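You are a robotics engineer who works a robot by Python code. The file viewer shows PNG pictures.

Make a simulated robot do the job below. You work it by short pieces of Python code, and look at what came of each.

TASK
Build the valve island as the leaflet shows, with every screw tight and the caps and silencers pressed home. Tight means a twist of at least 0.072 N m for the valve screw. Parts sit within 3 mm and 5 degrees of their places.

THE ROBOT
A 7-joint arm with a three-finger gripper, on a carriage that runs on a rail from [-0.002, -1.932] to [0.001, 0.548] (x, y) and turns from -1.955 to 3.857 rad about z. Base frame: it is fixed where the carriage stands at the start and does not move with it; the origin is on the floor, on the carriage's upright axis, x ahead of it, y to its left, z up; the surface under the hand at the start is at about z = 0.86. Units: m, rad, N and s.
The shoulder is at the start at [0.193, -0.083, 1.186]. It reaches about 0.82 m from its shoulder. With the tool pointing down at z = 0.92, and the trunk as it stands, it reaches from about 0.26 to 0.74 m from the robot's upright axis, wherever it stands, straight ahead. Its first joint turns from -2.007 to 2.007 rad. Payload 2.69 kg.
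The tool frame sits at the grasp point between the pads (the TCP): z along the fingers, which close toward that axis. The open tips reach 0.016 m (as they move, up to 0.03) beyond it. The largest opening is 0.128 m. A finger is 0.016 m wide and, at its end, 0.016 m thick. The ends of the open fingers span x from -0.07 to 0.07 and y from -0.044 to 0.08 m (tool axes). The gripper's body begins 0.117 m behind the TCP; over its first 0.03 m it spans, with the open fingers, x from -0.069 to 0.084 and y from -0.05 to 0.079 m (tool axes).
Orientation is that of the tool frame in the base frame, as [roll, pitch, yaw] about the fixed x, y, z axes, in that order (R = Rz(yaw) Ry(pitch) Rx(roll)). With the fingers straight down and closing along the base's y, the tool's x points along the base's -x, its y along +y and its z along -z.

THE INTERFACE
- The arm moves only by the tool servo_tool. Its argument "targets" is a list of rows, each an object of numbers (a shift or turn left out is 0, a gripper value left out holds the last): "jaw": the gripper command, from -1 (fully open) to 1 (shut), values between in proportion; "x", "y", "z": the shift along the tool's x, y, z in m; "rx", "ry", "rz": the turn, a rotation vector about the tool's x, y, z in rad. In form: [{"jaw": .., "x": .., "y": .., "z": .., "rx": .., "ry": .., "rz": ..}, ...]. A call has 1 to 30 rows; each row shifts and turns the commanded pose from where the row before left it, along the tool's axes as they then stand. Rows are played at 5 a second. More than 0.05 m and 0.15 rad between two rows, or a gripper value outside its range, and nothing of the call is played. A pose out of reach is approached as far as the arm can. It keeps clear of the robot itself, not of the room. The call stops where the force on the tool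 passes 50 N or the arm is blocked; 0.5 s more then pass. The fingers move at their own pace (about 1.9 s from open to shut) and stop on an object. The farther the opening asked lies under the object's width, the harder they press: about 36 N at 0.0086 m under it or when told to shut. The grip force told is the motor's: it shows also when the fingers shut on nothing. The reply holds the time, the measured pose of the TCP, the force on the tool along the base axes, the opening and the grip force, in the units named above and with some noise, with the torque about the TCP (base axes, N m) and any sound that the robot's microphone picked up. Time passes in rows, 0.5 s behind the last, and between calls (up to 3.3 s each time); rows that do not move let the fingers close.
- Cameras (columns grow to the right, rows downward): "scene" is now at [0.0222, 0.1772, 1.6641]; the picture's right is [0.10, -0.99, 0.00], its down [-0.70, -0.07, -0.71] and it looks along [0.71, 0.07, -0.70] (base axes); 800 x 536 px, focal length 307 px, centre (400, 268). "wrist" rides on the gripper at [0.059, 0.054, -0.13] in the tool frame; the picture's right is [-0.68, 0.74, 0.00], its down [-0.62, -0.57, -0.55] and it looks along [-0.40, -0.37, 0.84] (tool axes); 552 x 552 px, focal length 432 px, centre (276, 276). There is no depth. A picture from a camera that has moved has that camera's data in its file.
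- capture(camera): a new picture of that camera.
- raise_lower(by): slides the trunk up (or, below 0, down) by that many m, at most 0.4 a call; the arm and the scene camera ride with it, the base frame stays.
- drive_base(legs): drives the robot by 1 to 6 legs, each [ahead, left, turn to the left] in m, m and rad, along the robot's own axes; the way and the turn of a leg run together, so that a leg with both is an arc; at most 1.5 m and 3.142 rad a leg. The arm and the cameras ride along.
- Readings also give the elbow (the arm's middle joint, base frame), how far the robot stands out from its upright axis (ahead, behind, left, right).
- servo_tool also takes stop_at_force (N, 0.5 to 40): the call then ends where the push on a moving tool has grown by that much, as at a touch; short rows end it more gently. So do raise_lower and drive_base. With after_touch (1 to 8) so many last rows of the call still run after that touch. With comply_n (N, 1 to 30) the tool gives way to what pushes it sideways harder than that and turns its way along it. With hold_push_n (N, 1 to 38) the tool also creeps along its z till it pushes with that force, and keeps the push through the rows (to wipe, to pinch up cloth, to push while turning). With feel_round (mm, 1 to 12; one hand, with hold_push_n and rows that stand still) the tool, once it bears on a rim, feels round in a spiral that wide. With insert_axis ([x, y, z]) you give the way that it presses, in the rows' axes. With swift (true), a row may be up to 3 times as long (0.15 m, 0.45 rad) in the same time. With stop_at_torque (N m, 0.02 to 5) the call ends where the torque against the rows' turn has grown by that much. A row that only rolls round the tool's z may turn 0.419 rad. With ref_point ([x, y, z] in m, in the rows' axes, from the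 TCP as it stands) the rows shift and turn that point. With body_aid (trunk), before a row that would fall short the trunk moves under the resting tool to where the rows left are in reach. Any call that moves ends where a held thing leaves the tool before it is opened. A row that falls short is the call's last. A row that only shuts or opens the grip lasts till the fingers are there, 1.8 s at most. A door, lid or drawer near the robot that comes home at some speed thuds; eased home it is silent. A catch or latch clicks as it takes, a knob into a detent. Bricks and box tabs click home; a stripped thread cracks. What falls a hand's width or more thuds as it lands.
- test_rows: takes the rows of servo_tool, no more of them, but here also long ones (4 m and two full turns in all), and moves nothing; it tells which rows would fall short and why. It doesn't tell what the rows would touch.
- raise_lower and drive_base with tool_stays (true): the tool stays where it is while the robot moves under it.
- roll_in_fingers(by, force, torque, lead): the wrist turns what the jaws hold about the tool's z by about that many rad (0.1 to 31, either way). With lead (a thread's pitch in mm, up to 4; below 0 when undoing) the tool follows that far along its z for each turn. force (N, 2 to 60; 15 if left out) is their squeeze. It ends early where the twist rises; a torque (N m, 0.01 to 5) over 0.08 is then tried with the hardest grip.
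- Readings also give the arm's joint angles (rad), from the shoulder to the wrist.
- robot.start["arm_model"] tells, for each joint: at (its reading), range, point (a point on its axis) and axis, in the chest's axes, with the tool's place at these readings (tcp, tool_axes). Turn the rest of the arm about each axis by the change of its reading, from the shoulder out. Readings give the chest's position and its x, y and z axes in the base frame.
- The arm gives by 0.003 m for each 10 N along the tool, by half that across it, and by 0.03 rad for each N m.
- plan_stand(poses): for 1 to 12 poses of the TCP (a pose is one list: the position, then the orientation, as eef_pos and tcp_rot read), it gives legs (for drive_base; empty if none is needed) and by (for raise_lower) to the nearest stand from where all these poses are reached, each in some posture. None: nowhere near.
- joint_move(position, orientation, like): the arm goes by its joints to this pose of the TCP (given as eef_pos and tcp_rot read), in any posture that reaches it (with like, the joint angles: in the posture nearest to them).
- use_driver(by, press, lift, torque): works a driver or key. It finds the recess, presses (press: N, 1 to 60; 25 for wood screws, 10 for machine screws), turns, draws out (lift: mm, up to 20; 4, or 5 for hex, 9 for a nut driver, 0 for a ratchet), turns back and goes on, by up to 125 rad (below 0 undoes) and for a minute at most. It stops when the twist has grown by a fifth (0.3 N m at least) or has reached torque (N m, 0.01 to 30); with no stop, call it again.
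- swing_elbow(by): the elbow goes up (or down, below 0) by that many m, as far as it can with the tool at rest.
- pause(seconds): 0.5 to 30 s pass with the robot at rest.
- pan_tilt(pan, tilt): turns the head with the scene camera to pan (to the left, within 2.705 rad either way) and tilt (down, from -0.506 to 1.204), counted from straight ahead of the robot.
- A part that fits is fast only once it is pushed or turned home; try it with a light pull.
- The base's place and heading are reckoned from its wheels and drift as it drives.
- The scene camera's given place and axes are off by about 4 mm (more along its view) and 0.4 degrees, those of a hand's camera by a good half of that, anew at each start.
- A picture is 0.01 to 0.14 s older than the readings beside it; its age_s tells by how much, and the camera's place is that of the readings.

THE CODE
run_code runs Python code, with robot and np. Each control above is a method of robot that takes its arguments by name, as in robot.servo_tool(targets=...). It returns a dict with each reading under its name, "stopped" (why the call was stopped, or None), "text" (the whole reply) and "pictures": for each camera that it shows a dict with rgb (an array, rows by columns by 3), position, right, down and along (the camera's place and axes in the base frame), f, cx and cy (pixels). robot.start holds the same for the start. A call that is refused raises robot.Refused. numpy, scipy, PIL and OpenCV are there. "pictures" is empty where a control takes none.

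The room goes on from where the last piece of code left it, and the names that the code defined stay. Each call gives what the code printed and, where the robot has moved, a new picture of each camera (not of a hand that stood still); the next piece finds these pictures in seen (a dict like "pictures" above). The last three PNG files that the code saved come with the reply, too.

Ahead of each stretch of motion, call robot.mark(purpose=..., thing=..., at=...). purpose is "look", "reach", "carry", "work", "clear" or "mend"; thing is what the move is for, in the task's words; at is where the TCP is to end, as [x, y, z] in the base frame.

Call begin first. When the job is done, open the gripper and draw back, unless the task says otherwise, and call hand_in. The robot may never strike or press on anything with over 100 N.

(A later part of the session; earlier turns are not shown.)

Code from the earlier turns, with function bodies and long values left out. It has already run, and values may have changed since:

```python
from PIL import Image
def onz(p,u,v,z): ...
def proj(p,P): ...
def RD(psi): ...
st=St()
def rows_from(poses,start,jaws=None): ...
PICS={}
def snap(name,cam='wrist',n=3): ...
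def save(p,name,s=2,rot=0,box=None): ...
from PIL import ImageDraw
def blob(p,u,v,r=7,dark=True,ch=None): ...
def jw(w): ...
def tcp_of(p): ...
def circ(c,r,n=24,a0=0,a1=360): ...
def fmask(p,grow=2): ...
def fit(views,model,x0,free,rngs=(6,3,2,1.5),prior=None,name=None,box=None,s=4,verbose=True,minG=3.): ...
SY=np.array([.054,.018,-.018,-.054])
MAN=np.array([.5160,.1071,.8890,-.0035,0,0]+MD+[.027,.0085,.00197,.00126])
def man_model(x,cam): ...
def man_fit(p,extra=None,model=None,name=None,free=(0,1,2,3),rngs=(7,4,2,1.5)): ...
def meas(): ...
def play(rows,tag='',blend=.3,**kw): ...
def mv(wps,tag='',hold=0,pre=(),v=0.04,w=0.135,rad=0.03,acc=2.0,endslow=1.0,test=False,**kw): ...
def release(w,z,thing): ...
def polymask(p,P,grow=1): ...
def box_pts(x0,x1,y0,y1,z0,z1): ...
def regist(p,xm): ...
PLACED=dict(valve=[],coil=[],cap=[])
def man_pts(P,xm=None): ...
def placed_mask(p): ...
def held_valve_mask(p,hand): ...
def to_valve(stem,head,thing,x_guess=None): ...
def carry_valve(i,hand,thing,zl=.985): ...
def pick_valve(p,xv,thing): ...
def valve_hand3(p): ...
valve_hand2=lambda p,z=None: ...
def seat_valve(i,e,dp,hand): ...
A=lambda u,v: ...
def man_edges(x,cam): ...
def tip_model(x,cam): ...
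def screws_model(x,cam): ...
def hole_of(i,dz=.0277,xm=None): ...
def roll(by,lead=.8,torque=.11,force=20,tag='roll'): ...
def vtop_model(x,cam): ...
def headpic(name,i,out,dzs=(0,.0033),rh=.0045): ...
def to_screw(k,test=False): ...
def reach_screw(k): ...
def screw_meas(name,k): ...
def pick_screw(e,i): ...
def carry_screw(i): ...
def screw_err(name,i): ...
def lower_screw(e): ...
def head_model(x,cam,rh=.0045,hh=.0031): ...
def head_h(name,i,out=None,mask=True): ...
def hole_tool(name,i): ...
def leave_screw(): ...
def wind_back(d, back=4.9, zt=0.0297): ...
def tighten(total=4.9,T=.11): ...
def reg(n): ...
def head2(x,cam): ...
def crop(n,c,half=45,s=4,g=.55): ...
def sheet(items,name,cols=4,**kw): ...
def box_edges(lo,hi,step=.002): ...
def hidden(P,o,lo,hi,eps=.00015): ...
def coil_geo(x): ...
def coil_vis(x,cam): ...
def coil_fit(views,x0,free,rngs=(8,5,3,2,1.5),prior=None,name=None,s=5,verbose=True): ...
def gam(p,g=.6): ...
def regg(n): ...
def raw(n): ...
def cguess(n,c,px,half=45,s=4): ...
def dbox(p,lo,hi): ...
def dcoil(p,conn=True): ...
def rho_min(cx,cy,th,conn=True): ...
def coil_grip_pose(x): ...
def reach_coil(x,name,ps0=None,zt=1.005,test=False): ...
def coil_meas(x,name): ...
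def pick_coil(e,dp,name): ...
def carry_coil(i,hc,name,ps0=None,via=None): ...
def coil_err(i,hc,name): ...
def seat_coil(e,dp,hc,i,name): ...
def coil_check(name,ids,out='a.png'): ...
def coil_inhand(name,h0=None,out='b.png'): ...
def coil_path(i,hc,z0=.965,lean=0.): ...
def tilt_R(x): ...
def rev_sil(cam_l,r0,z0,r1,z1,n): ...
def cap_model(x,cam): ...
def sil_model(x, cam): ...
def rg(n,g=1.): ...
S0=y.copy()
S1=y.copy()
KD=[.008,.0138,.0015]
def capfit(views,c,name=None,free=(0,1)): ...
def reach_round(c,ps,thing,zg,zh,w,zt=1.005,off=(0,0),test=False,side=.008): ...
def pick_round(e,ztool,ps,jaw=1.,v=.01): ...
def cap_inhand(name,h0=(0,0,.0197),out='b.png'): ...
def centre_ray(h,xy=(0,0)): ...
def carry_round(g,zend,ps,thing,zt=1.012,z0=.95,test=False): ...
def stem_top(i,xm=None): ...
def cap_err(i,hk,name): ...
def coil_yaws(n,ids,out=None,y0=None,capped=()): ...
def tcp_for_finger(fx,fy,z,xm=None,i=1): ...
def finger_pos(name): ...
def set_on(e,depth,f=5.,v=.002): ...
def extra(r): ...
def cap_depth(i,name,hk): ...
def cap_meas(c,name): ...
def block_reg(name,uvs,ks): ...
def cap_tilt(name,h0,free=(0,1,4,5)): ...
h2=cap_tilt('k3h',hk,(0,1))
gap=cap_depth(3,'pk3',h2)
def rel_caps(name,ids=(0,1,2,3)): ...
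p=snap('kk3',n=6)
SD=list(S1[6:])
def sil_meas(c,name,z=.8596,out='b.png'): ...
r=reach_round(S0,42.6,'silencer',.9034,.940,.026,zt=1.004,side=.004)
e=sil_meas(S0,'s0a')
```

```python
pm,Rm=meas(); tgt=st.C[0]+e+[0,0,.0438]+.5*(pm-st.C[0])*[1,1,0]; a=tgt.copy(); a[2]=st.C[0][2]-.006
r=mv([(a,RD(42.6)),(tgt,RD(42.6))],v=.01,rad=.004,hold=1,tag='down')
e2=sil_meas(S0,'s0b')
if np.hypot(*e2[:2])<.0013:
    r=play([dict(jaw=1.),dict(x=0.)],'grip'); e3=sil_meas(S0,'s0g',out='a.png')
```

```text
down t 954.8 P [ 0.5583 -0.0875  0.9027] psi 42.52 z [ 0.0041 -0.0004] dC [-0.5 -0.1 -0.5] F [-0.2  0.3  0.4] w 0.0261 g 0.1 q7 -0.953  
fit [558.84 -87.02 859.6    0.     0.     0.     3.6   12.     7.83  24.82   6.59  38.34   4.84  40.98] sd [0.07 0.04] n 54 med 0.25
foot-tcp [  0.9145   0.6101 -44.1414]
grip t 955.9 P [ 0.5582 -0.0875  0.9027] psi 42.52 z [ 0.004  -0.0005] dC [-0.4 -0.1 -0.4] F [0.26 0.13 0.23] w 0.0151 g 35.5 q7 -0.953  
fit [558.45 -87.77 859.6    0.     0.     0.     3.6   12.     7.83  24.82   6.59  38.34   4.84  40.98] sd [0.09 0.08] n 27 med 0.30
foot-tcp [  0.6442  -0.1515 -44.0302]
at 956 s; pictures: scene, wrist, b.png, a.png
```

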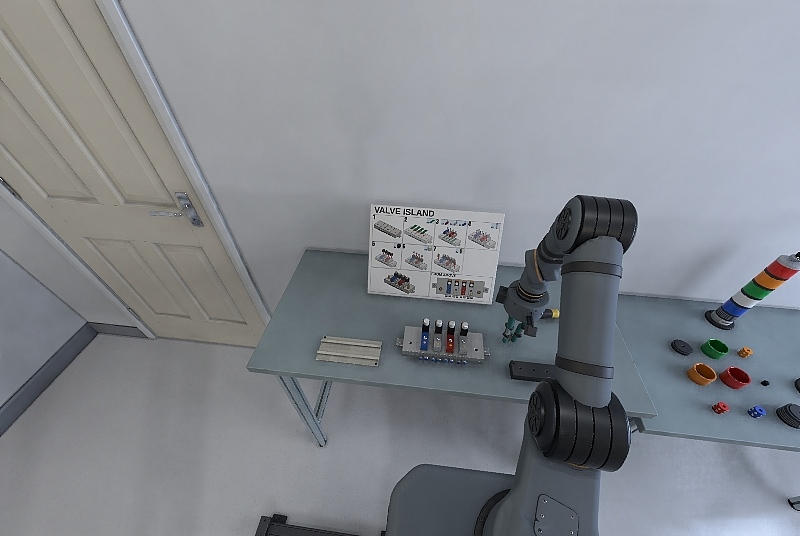

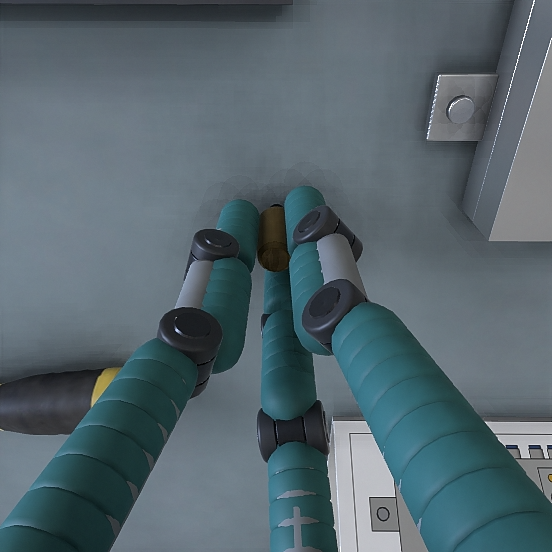

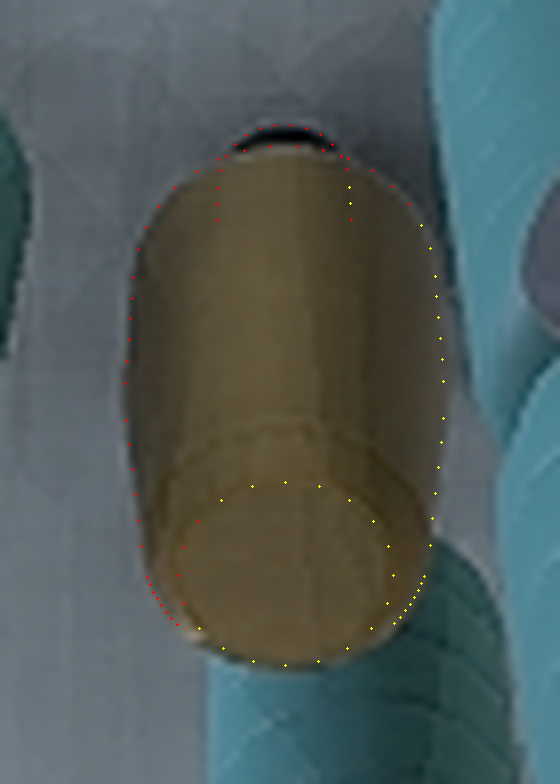

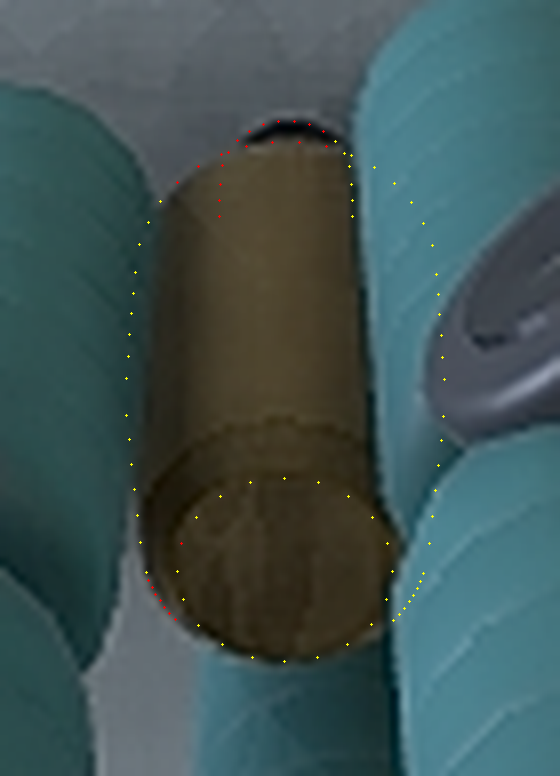

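```python
def port(s,xm=None): return man_pts([[-.0152,.094*s,0]],xm)[0]
def sil_inhand(name,z0=.043,out='b.png'):
    p=snap(name,n=4); t,R=tcp_of(p)
    def mdl(x,cam):
        f=t+R@np.array([0,0,x[0]]); return sil_model(np.array([*f,-R[1,2]*-1*-1*0,0,0,*SD]),cam)
    x=fit([(p,p,fmask(p,0+1))],mdl,[z0],(0,),rngs=(4,3,2,1.5),name=out,s=8); return x[0]
def port_err(s,zf,name):
    p=snap(name,n=4); t,R=tcp_of(p); foot=t+R@np.array([0,0,zf]); m=placed_mask(p)|polymask(p,foot+box_pts(-.008,.008,-.008,.008,0,.041),3)
    xm=man_fit(p,m,name='a.png'); e=port(s,xm)-foot; print('e',e*1000)
    box=(241,160,311,250); im=Image.fromarray((255*(p['rgb'][box[1]:box[3],box[0]:box[2]]/255.)**.7).astype(np.uint8)).resize((700,900),Image.BICUBIC); D=ImageDraw.Draw(im)
    for c,r_,col in[(port(s,xm),.0045,(255,0,0)),(foot,.0036,(0,255,0))]:
        for u in (proj(p,circ(c,r_,30)[:,:3])-box[:2])*10: D.ellipse([u[0]-1,u[1]-1,u[0]+1,u[1]+1],fill=col)
    im.save('c.png'); return e
zf=sil_inhand('s0h'); g=port(-1)+[0,0,.007+zf]
r=carry_round(g,g[2]-.019,42.6,'silencer',zt=.958,z0=.935); e=port_err(-1,zf,'hs0')
```

```text
fit [43.06] sd [0.14] n 24 med 0.22
carry t 957.8 P [0.4993 0.0138 0.9397] psi 42.47 z [-0.002  -0.0022] dC [-0.5  0.5  0. ] F [0.01 0.35 0.11] w 0.0151 g 36.0 q7 -0.675  
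fit [577.01  81.16 680.24  -0.15   0.     0.    42.   115.     2.63  12.    36.   -15.2   94.     4.5   27.     8.5    1.97   1.26] sd [0.19 0.1  0.63 0.9 ] n 100 med 0.12
e [  62.614   -26.2679 -216.8661]
at 958 s; pictures: scene, wrist, b.png, a.png, c.png
```

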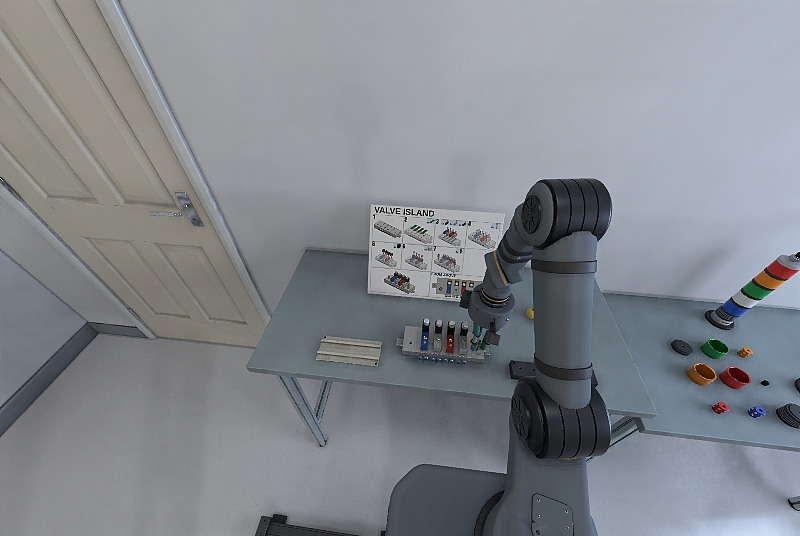

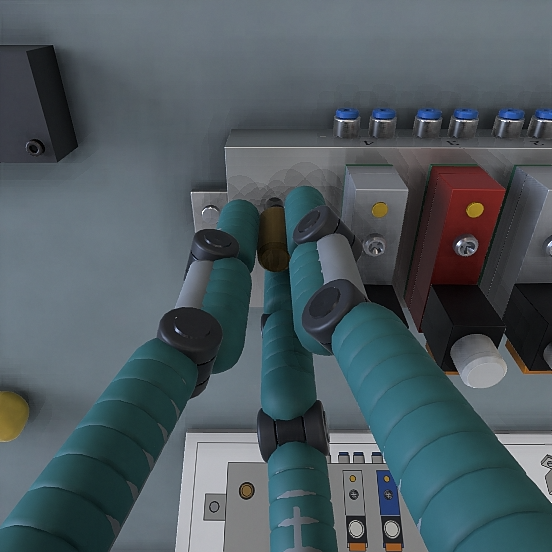

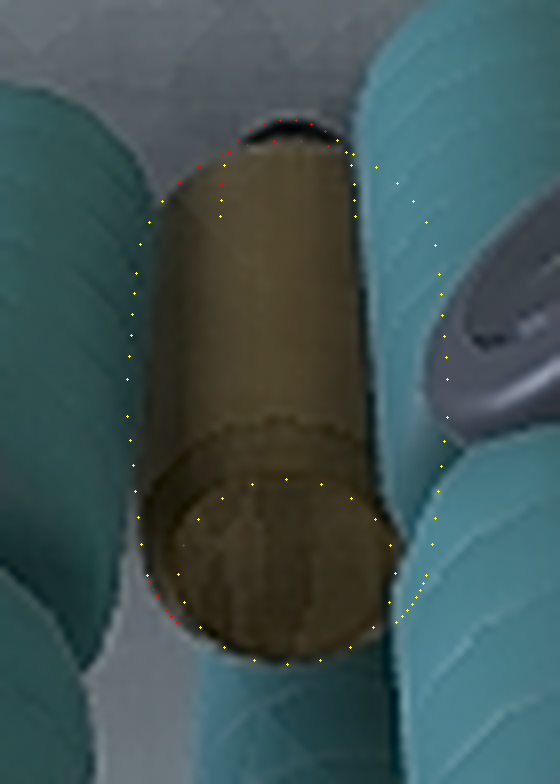

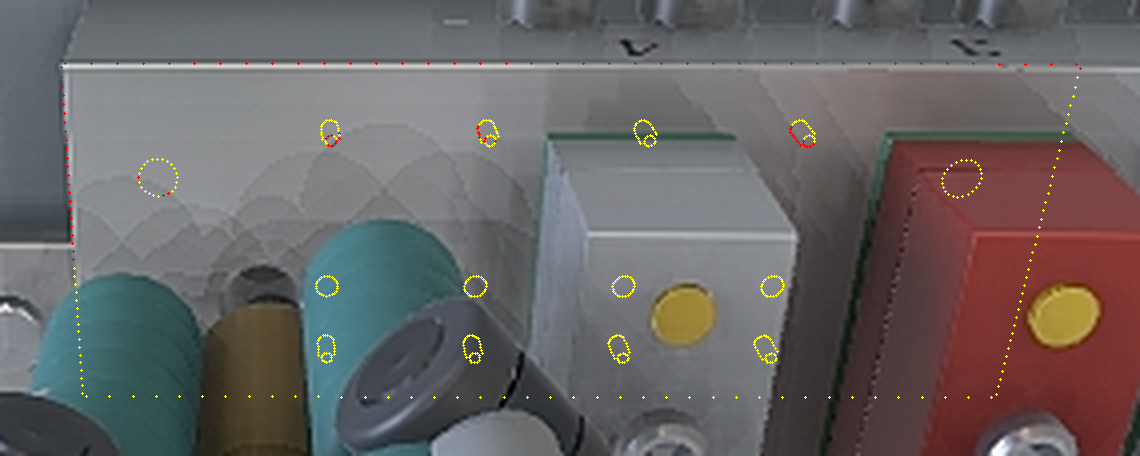

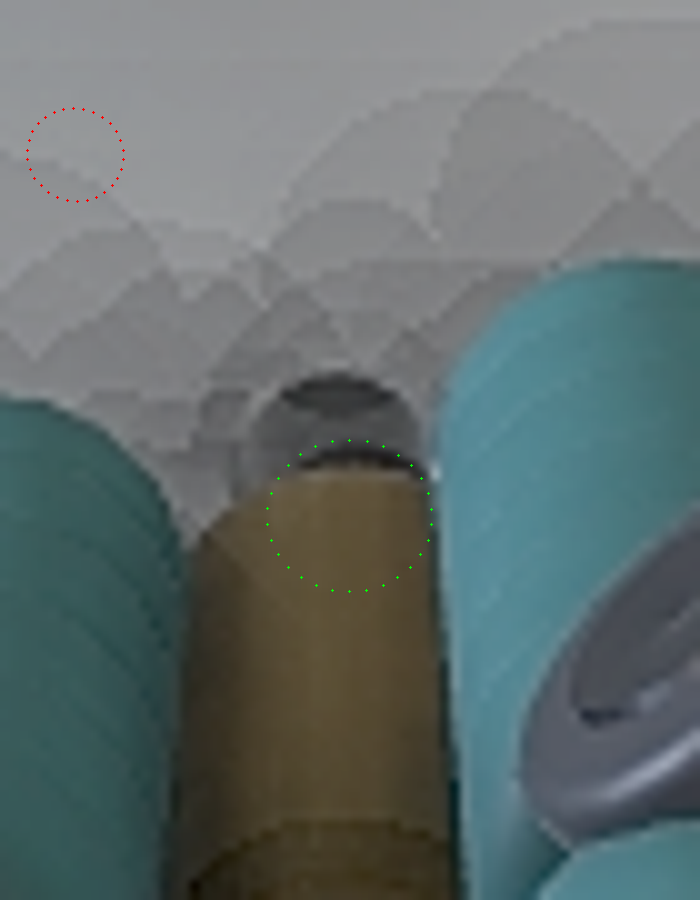

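```python
def man_fit_b(p,m,name=None):
    uv=[];ks=[]
    for i in range(4):
        u=proj(p,man_pts([[-.027,SY[i],.0287]])[0])
        if 14<u[0]<538 and 14<u[1]<538 and not fmask(p)[int(u[1]),int(u[0])]: uv.append(blob(p,u[0],u[1],r=13,dark=False,ch=[0,1,-1])); ks.append(i)
    off={3:.00015,2:.0003,1:-.0001,0:-.0001}
    z=MAN[2]+.0287
    if len(ks)>=3:
        for it in range(4):
            P=np.array([onz(p,b[0],b[1],z) for b in uv]); s=np.polyfit(ks,P[:,1]-np.array([off[k] for k in ks]),1)[0]; z=p['position'][2]-(p['position'][2]-z)*.036/abs(s)
    x0=np.array(MAN,float); x0[2]=z-.0287; print('z',x0[2],ks)
    xm=fit([(p,p,m|fmask(p))],man_model,x0,(0,1,3),rngs=(6,4,2,1.5),prior={3:.002},name=name)[:6]
    return xm
def port_err(s,zf,name):
    p=snap(name,n=4); t,R=tcp_of(p); foot=t+R@np.array([0,0,zf]); m=placed_mask(p)|polymask(p,foot+box_pts(-.008,.008,-.008,.008,.012,.041),2)|polymask(p,foot+box_pts(-.004,.004,-.004,.004,0,.012),2)
    xm=man_fit_b(p,m,'a.png'); e=port(s,xm)-foot; print('e',e*1000)
    box=(241,160,311,250); im=Image.fromarray((255*(p['rgb'][box[1]:box[3],box[0]:box[2]]/255.)**.7).astype(np.uint8)).resize((700,900),Image.BICUBIC); D=ImageDraw.Draw(im)
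    for c,r_,col in[(port(s,xm),.0045,(255,0,0)),(foot,.0036,(0,255,0))]:
        for u in (proj(p,circ(c,r_,30)[:,:3])-box[:2])*10: D.ellipse([u[0]-1,u[1]-1,u[0]+1,u[1]+1],fill=col)
    im.save('c.png'); return e
e=port_err(-1,zf,'hs0')
```

```text
z 0.8896 [2, 3]
fit [515.36 106.74 889.6   -2.39   0.     0.    42.   115.     2.63  12.    36.   -15.2   94.     4.5   27.     8.5    1.97   1.26] sd [0.1  0.09 1.2 ] n 42 med 0.23
e [ 0.7574 -0.652  -7.5078]
at 958 s; pictures: a.png, c.png
```

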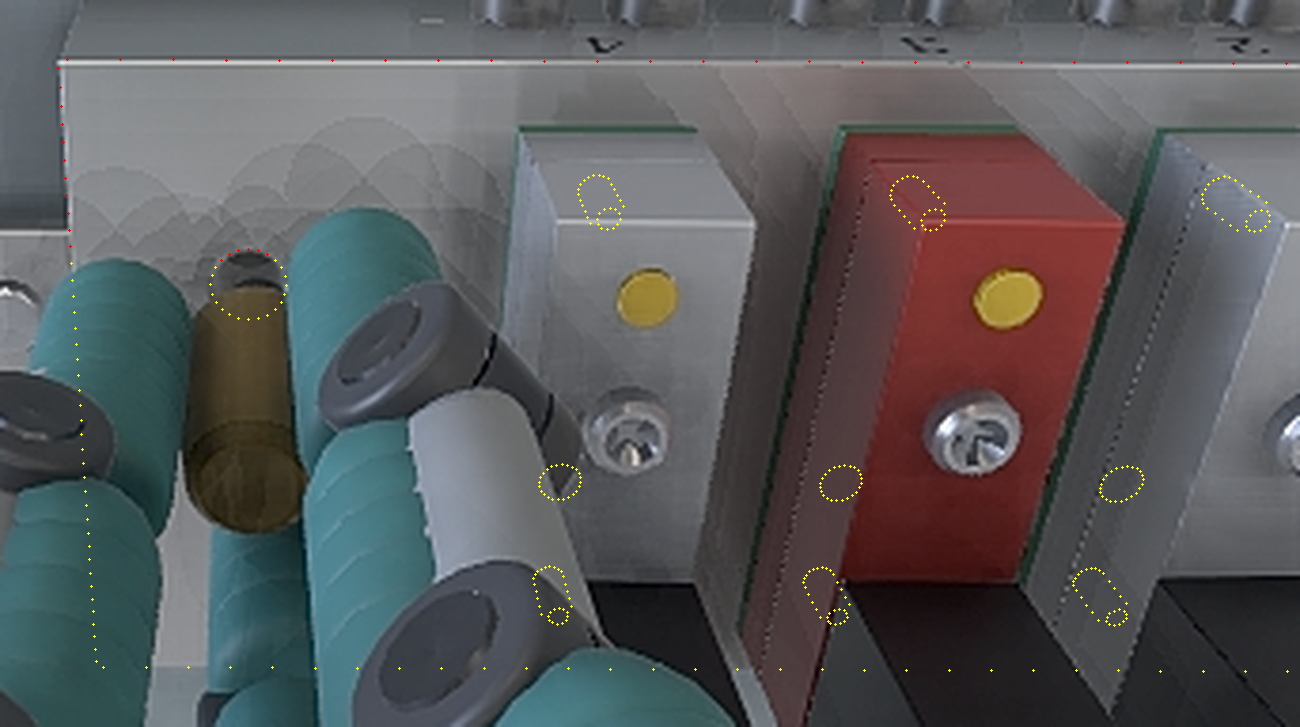

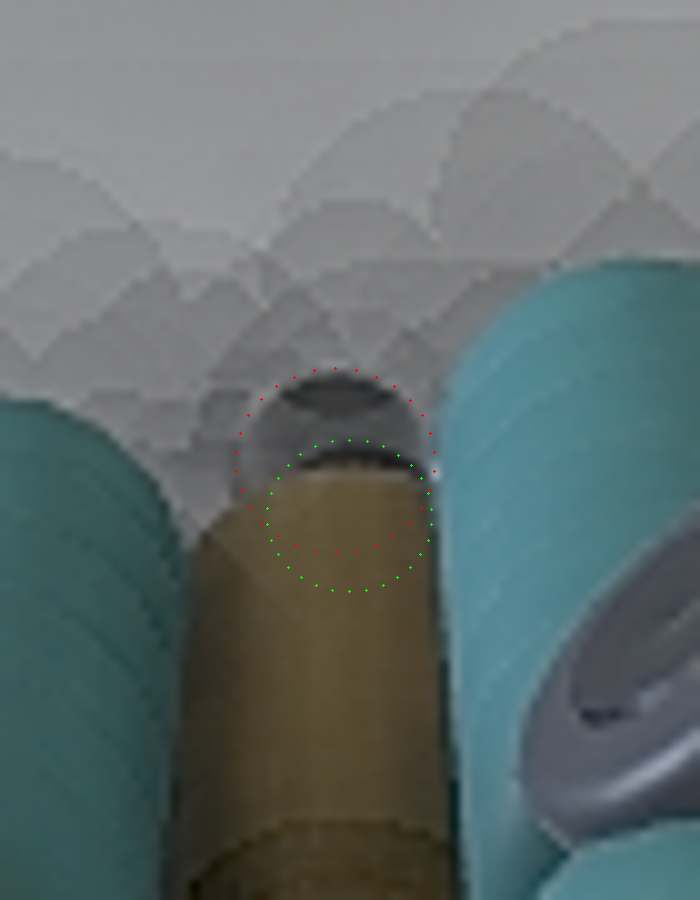

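```python
e[1]-=.0004
r=set_on(e,-e[2]+.012+.005,f=12.); print(extra(r))
def sil_depth(s,zf,name):
    z=sil_inhand(name,zf); p=PICS[name]; t,R=tcp_of(p); foot=t+R@np.array([0,0,z]); m=placed_mask(p)|polymask(p,foot+box_pts(-.008,.008,-.008,.008,.008,.041),4)
    xm=man_fit_b(p,m); d=foot-port(s,xm); print('foot - port',d*1000); return d
d=sil_depth(-1,zf,'ps0')
```

```text
set on t 961.4 P [0.5002 0.0137 0.9205] psi 42.42 z [-0.0017 -0.0026] dC [ 0.  1. -0.] F [-3.5  1.3  0. ] w 0.0151 g 35.2 q7 -0.653 STOP: stopped in row 14: the force on the tool changed by as much as was asked; the commanded pose now lies on the row's line, as far along as the tool got ['heard: snap']
['heard: snap', "stopped in row 14: the force on the tool changed by as much as was asked; the commanded pose now lies on the row's line, as far along as the tool got"]
fit [42.68] sd [0.2] n 19 med 0.49
z 0.8896 [2, 3]
fit [514.58 107.35 889.6   -4.75   0.     0.    42.   115.     2.63  12.    36.   -15.2   94.     4.5   27.     8.5    1.97   1.26] sd [0.1  0.1  1.69] n 31 med 0.23
foot - port [  0.4492  -0.0475 -12.362 ]
at 961 s; pictures: scene, wrist, b.png
```

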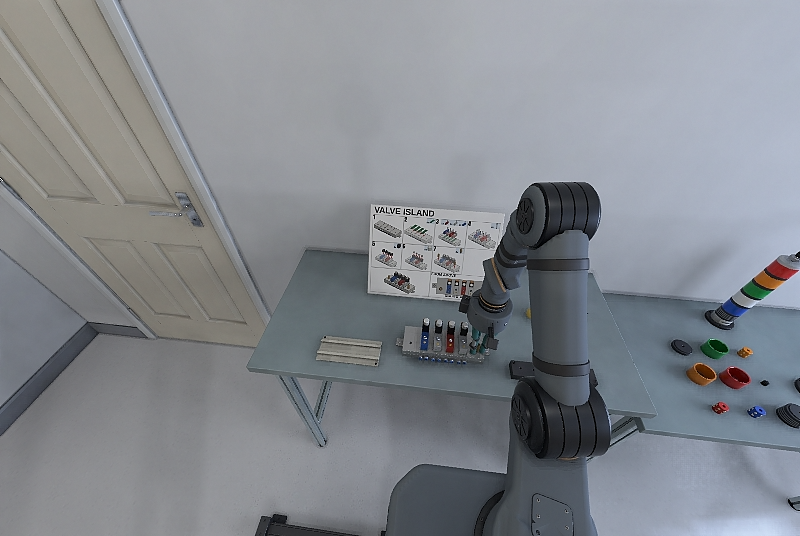

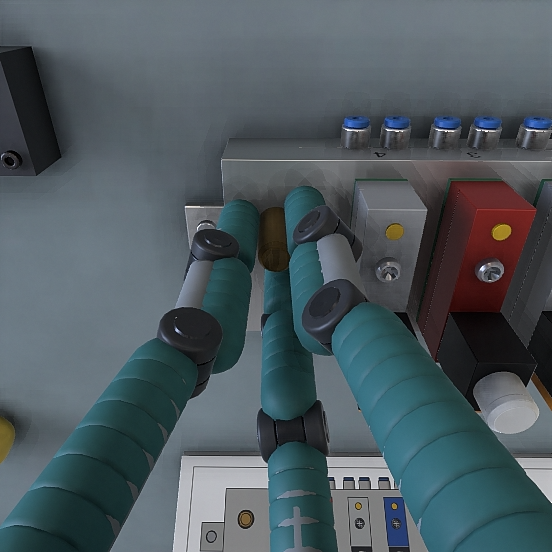

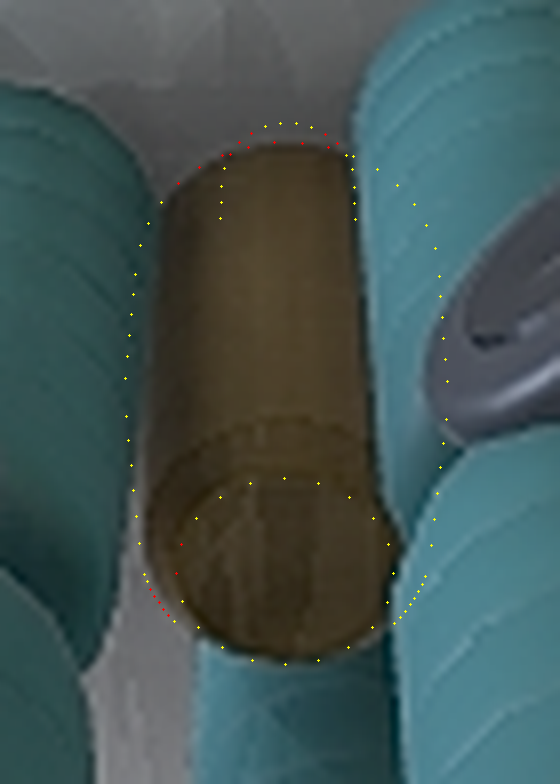

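```python
release(.0215,.958,'silencer')
p=snap('ks0',n=4); save(p,'a.png',4,box=(200,130,420,280))
g=np.array([S1[0]+.0023,S1[1],.9034]); p0=st.C[0]
robot.mark(purpose='reach',thing='silencer',at=list(g))
r=mv([(np.array([(p0[0]+g[0])/2,-.12,.97]),RD(36),jw(.024)),(np.array([g[0],g[1]+.008,.966]),RD(30)),(np.array([g[0],g[1],.941]),RD(30))],hold=2,endslow=1.5,rad=.02,tag='hover')
e=sil_meas(S1,'s1a')
```

```text
release t 962.7 P [0.5017 0.0129 0.9567] psi 42.49 z [ 0.0005 -0.0028] dC [ 1.   0.1 -0.9] F [ 0.4  0.  -0.1] w 0.0211 g 0.0 q7 -0.698  
hover t 965.2 P [ 0.5033 -0.2628  0.9396] psi 29.98 z [-0.0024  0.0001] dC [-0.1 -0.5 -1. ] F [ 0.25 -0.14 -0.29] w 0.0228 g 0.1 q7 -1.182  
fit [ 501.78 -261.13  859.6     0.      0.      0.      3.6    12.      7.83   24.82    6.59   38.34    4.84   40.98] sd [0.08 0.06] n 61 med 0.33
foot-tcp [ -2.0074   2.1245 -80.0723]
at 965 s; pictures: scene, wrist, a.png, b.png
```

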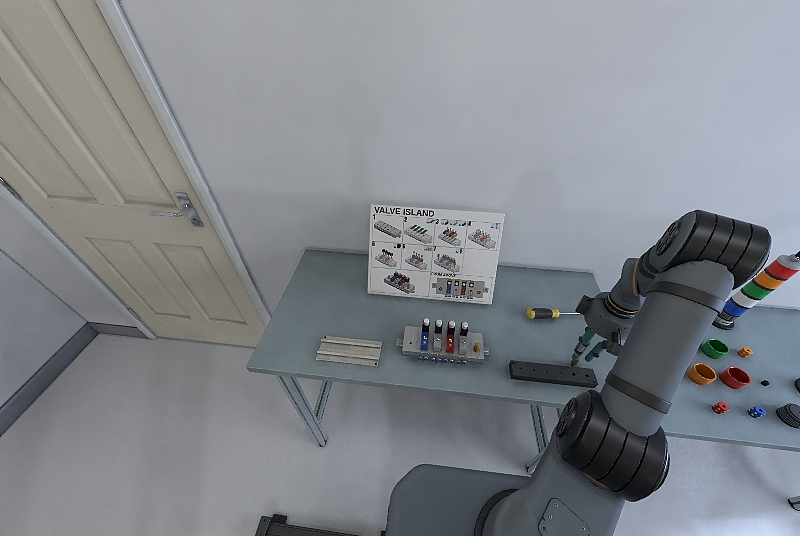

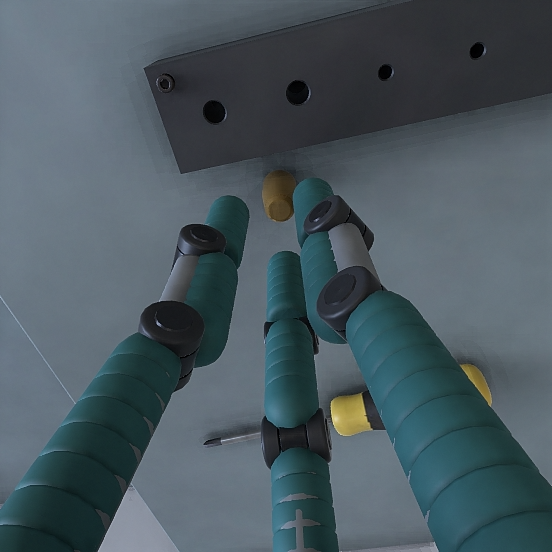

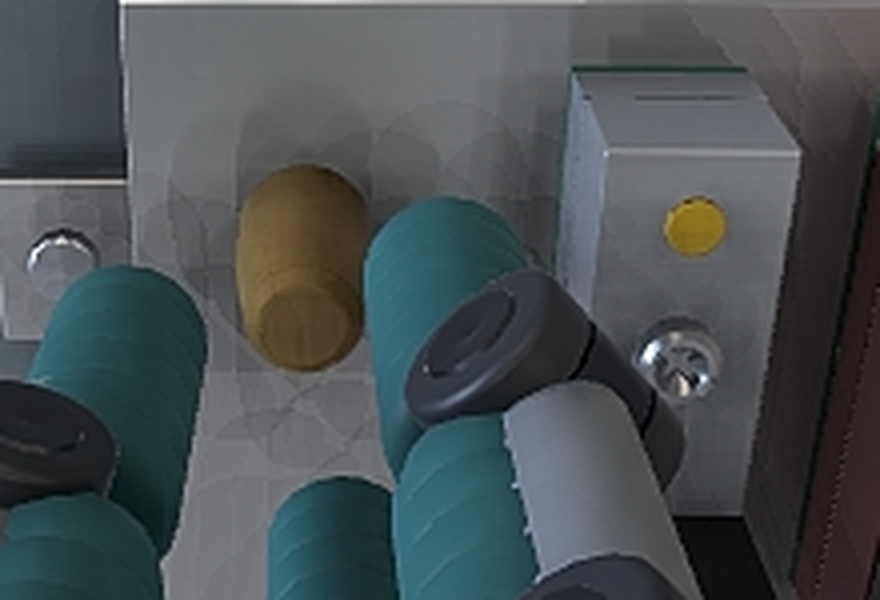

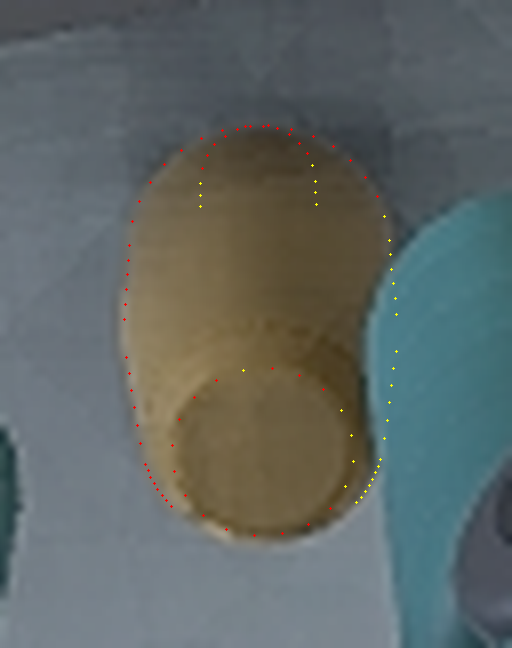

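```python
p=PICS['s1a']; zb=block_reg('s1a',[(477,50),(385,72),(298,92),(214,111)],[0,1,2,3]); t,R=tcp_of(p); E=[]
for u in(200,240,320,380,440):
    v0=173-(u-181)*(173-92)/(552-181); col=p['rgb'][int(v0)-6:int(v0)+7,u-1:u+2].astype(float).mean((1,2)); k=np.argmax(np.diff(col)); E.append(onz(p,u+.5,int(v0)-6+k+1,zb))
E=np.array(E); print(E[:,:2].round(4).tolist())
e=sil_meas(S1,'s1a',z=zb-.0235); gapb=t[0]+e[0]-E[:,0].mean(); print('centre to block',gapb)
if gapb>.0175:
    pm,Rm=meas(); tgt=st.C[0]+e+[.0015,0,.0438]+.5*(pm-st.C[0]); a=tgt.copy(); a[2]=st.C[0][2]-.004
    r=mv([(a,RD(30)),(tgt,RD(30))],v=.005,rad=.003,hold=1,tag='down',stop_at_force=3.)
    e2=sil_meas(S1,'s1b',z=zb-.0235)
```

```text
block top z 0.8838776213897247 holes [[0.4606, -0.1747], [0.4606, -0.2097], [0.4604, -0.2447], [0.4602, -0.2797]]
[[0.4825, -0.2928], [0.4824, -0.2744], [0.4827, -0.239], [0.4829, -0.2134], [0.4826, -0.1886]]
fit [ 501.48 -261.03  860.38    0.      0.      0.      3.6    12.      7.83   24.82    6.59   38.34    4.84   40.98] sd [0.07 0.05] n 61 med 0.31
foot-tcp [ -2.3041   2.2247 -79.2947]
centre to block 0.018884692464166464
down t 967.6 P [ 0.5022 -0.2605  0.904 ] psi 30.13 z [-0.0036  0.0006] dC [-0.2 -0.1 -0.4] F [-0.2 -0.3 -0.1] w 0.0228 g 0.1 q7 -1.145  
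fit [ 499.58 -261.04  860.38    0.      0.      0.      3.6    12.      7.83   24.82    6.59   38.34    4.84   40.98] sd [0.08 0.04] n 59 med 0.26
foot-tcp [ -2.4219  -1.0253 -43.352 ]
at 968 s; pictures: scene, wrist, b.png
```

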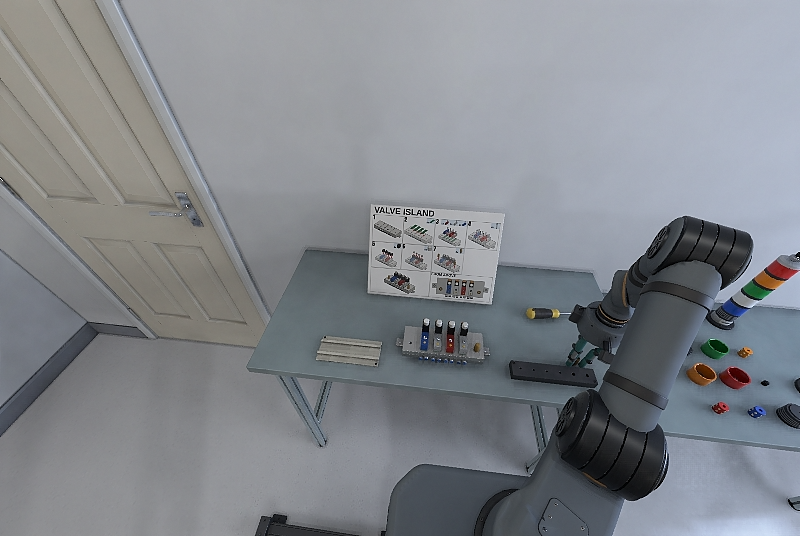

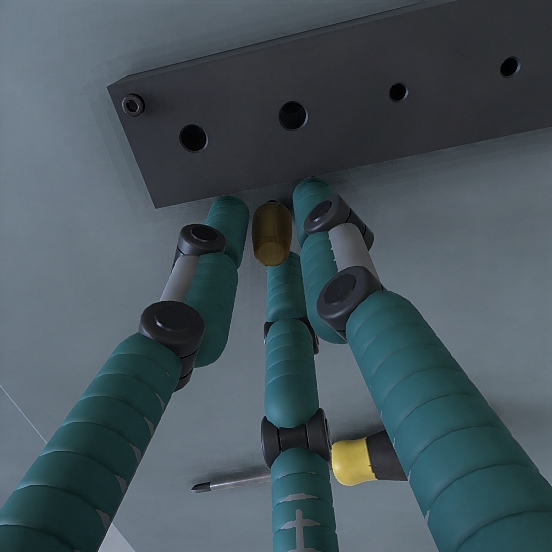

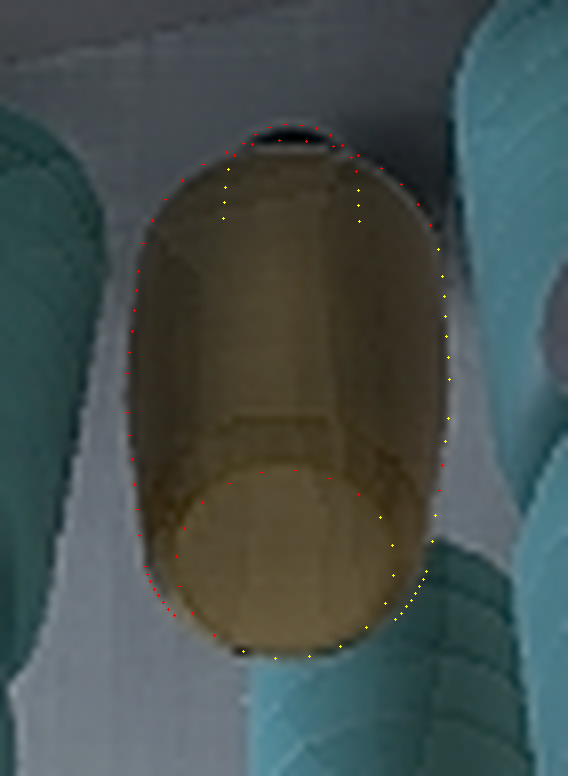

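```python
zb2=block_reg('s1b',[(510,66),(398,91),(292,115),(193,138)],[0,1,2,3]); e2=sil_meas(S1,'s1b',z=zb2-.0235)
rows=rows_from([(st.C[0]+[e2[0]+.0005,e2[1]*.9,0],st.C[1])],st.C)+[dict(x=0.),dict(x=0.),dict(jaw=1.),dict(x=0.)]
r=play(rows,'grip'); zf=sil_inhand('s1g')
```

```text
block top z 0.8826430388167374 holes [[0.4591, -0.1747], [0.4591, -0.2098], [0.458, -0.2446], [0.4589, -0.2798]]
fit [ 500.1  -261.22  859.14    0.      0.      0.      3.6    12.      7.83   24.82    6.59   38.34    4.84   40.98] sd [0.08 0.04] n 60 med 0.28
foot-tcp [ -1.9017  -1.2101 -44.5866]
grip t 969.1 P [ 0.5019 -0.2623  0.9045] psi 30.00 z [-0.0021  0.    ] dC [ 0.6 -0.6  0.1] F [ 0.03  0.24 -0.03] w 0.0153 g 35.1 q7 -1.148  
fit [44.41] sd [0.24] n 27 med 0.35
at 969 s; pictures: scene, wrist, b.png
```

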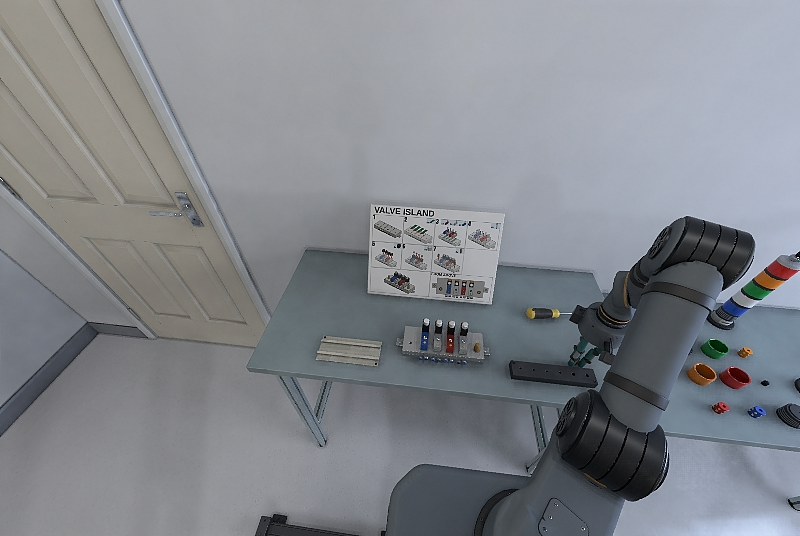

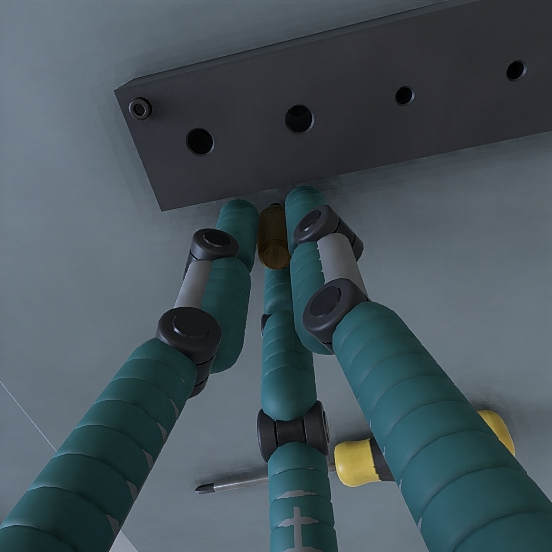

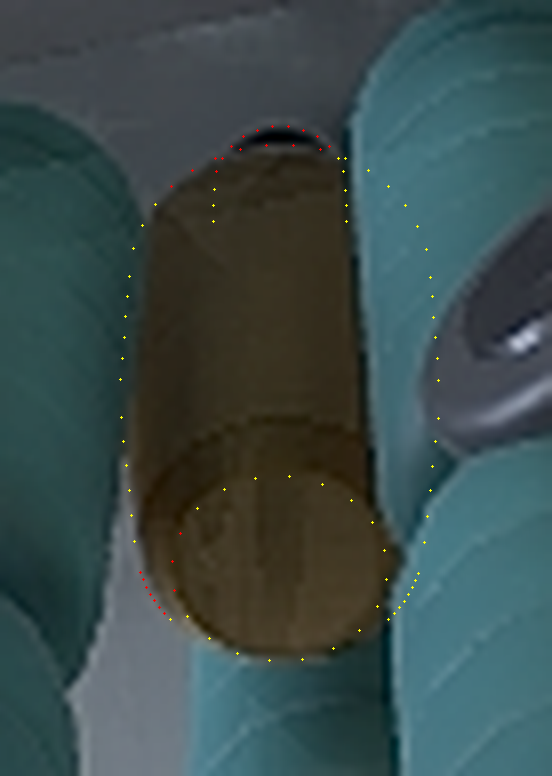

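```python
g=port(1)+[0,0,.007+zf]; p0=st.C[0]
robot.mark(purpose='carry',thing='silencer',at=list(g-[0,0,.019]))
r=mv([(np.array([p0[0]+.001,p0[1],.95]),RD(30)),(np.array([.497,-.12,1.0]),RD(35)),(np.array([.495,.05,1.005]),RD(40)),(np.array([g[0]-.001,g[1]-.002,1.003]),RD(42.6)),(g,RD(42.6))],hold=2,v=.035,rad=.025,endslow=1.5,tag='carry')
e=port_err(1,zf,'hs1')
```

```text
carry t 973.4 P [0.5003 0.2011 0.9412] psi 42.63 z [0.0043 0.0001] dC [-0.2  0.   0.1] F [ 0.31  0.01 -0.3 ] w 0.0153 g 35.0 q7 -0.318  
z 0.8896 [0, 1]
fit [514.17 106.41 889.6   -4.6    0.     0.    42.   115.     2.63  12.    36.   -15.2   94.     4.5   27.     8.5    1.97   1.26] sd [0.07 0.08 1.13] n 41 med 0.19
e [-0.9489  0.0005 -7.3053]
at 973 s; pictures: scene, wrist, a.png, c.png
```

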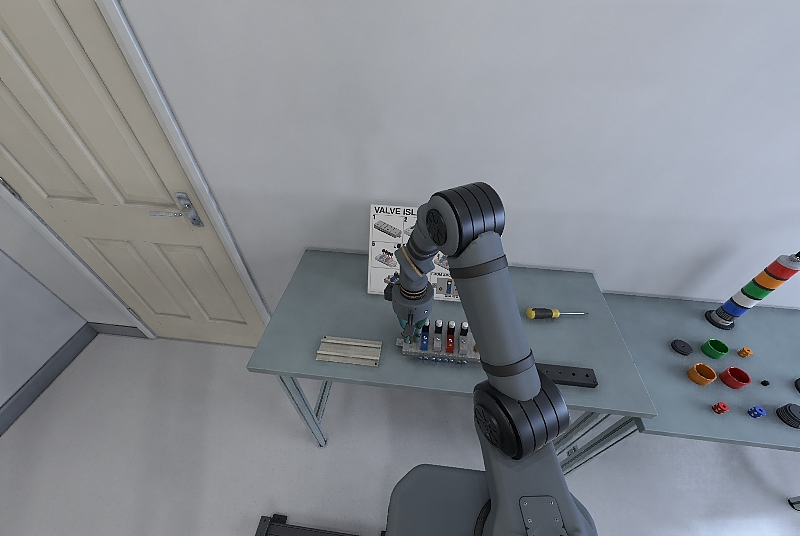

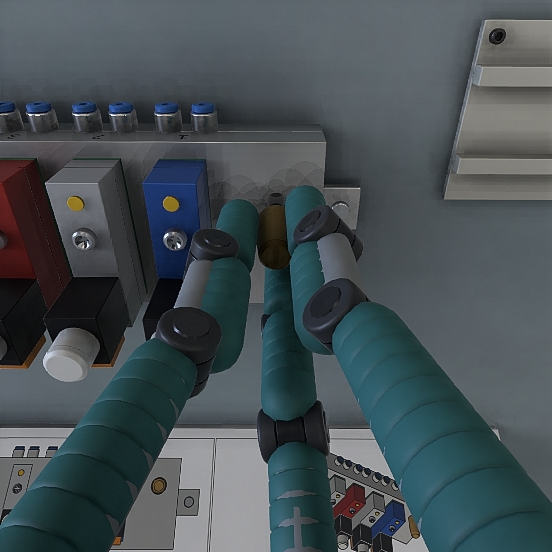

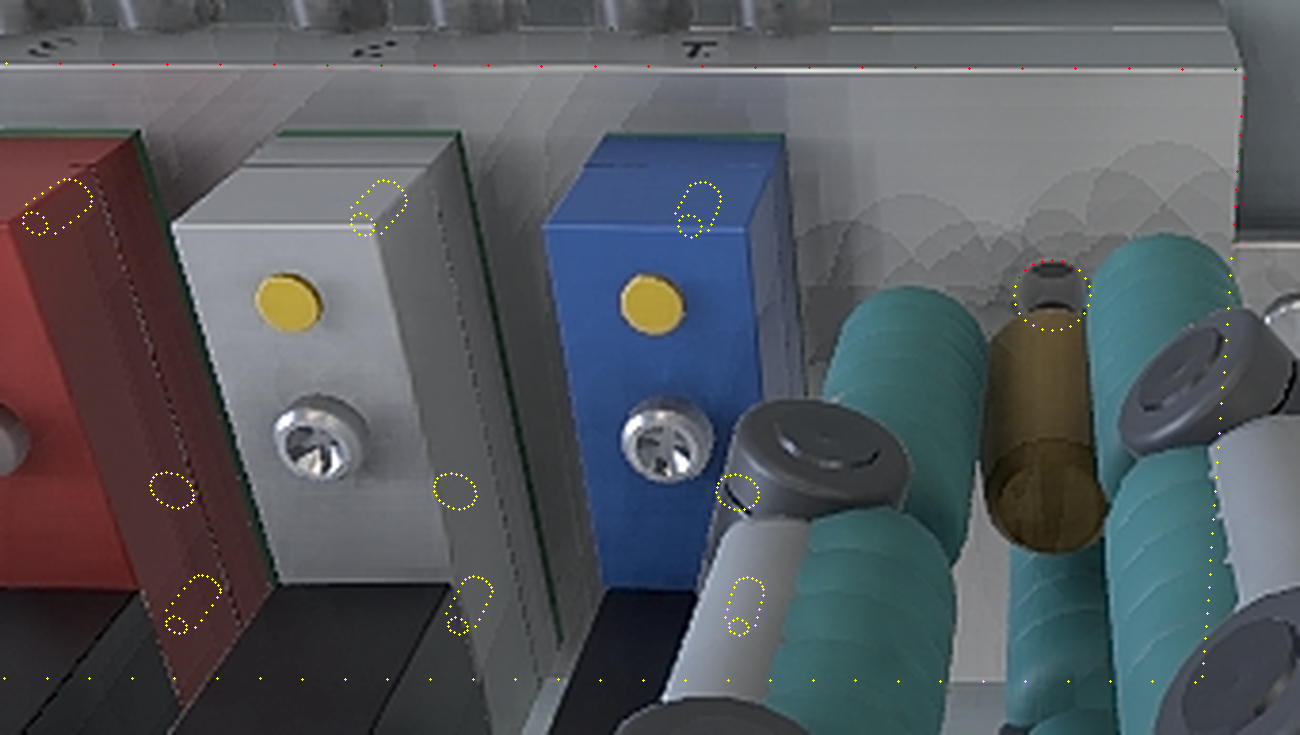

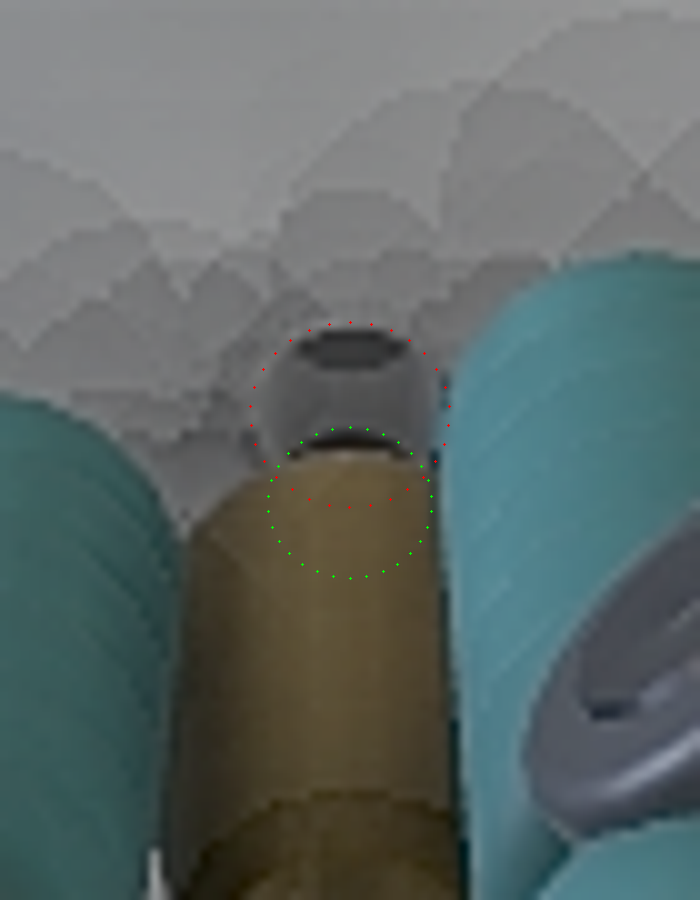

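```python
r=set_on(e,-e[2]+.012+.005,f=12.); print(extra(r))
d=sil_depth(1,zf,'ps1')
```

```text
set on t 977.0 P [0.5001 0.2011 0.9207] psi 42.67 z [0.0036 0.0006] dC [ 0.5 -0.  -0. ] F [ 0.1 -1.   0.3] w 0.0153 g 36.2 q7 -0.3 STOP: stopped in row 14: the force on the tool changed by as much as was asked; the commanded pose now lies on the row's line, as far along as the tool got ['heard: snap']
['heard: snap', "stopped in row 14: the force on the tool changed by as much as was asked; the commanded pose now lies on the row's line, as far along as the tool got"]
fit [44.62] sd [0.23] n 24 med 0.37
z 0.8896 [0, 1]
fit [514.38 107.21 889.6   -4.32   0.     0.    42.   115.     2.63  12.    36.   -15.2   94.     4.5   27.     8.5    1.97   1.26] sd [0.07 0.09 1.15] n 30 med 0.15
foot - port [  0.8289   0.029  -13.668 ]
at 977 s; pictures: scene, wrist, b.png
```

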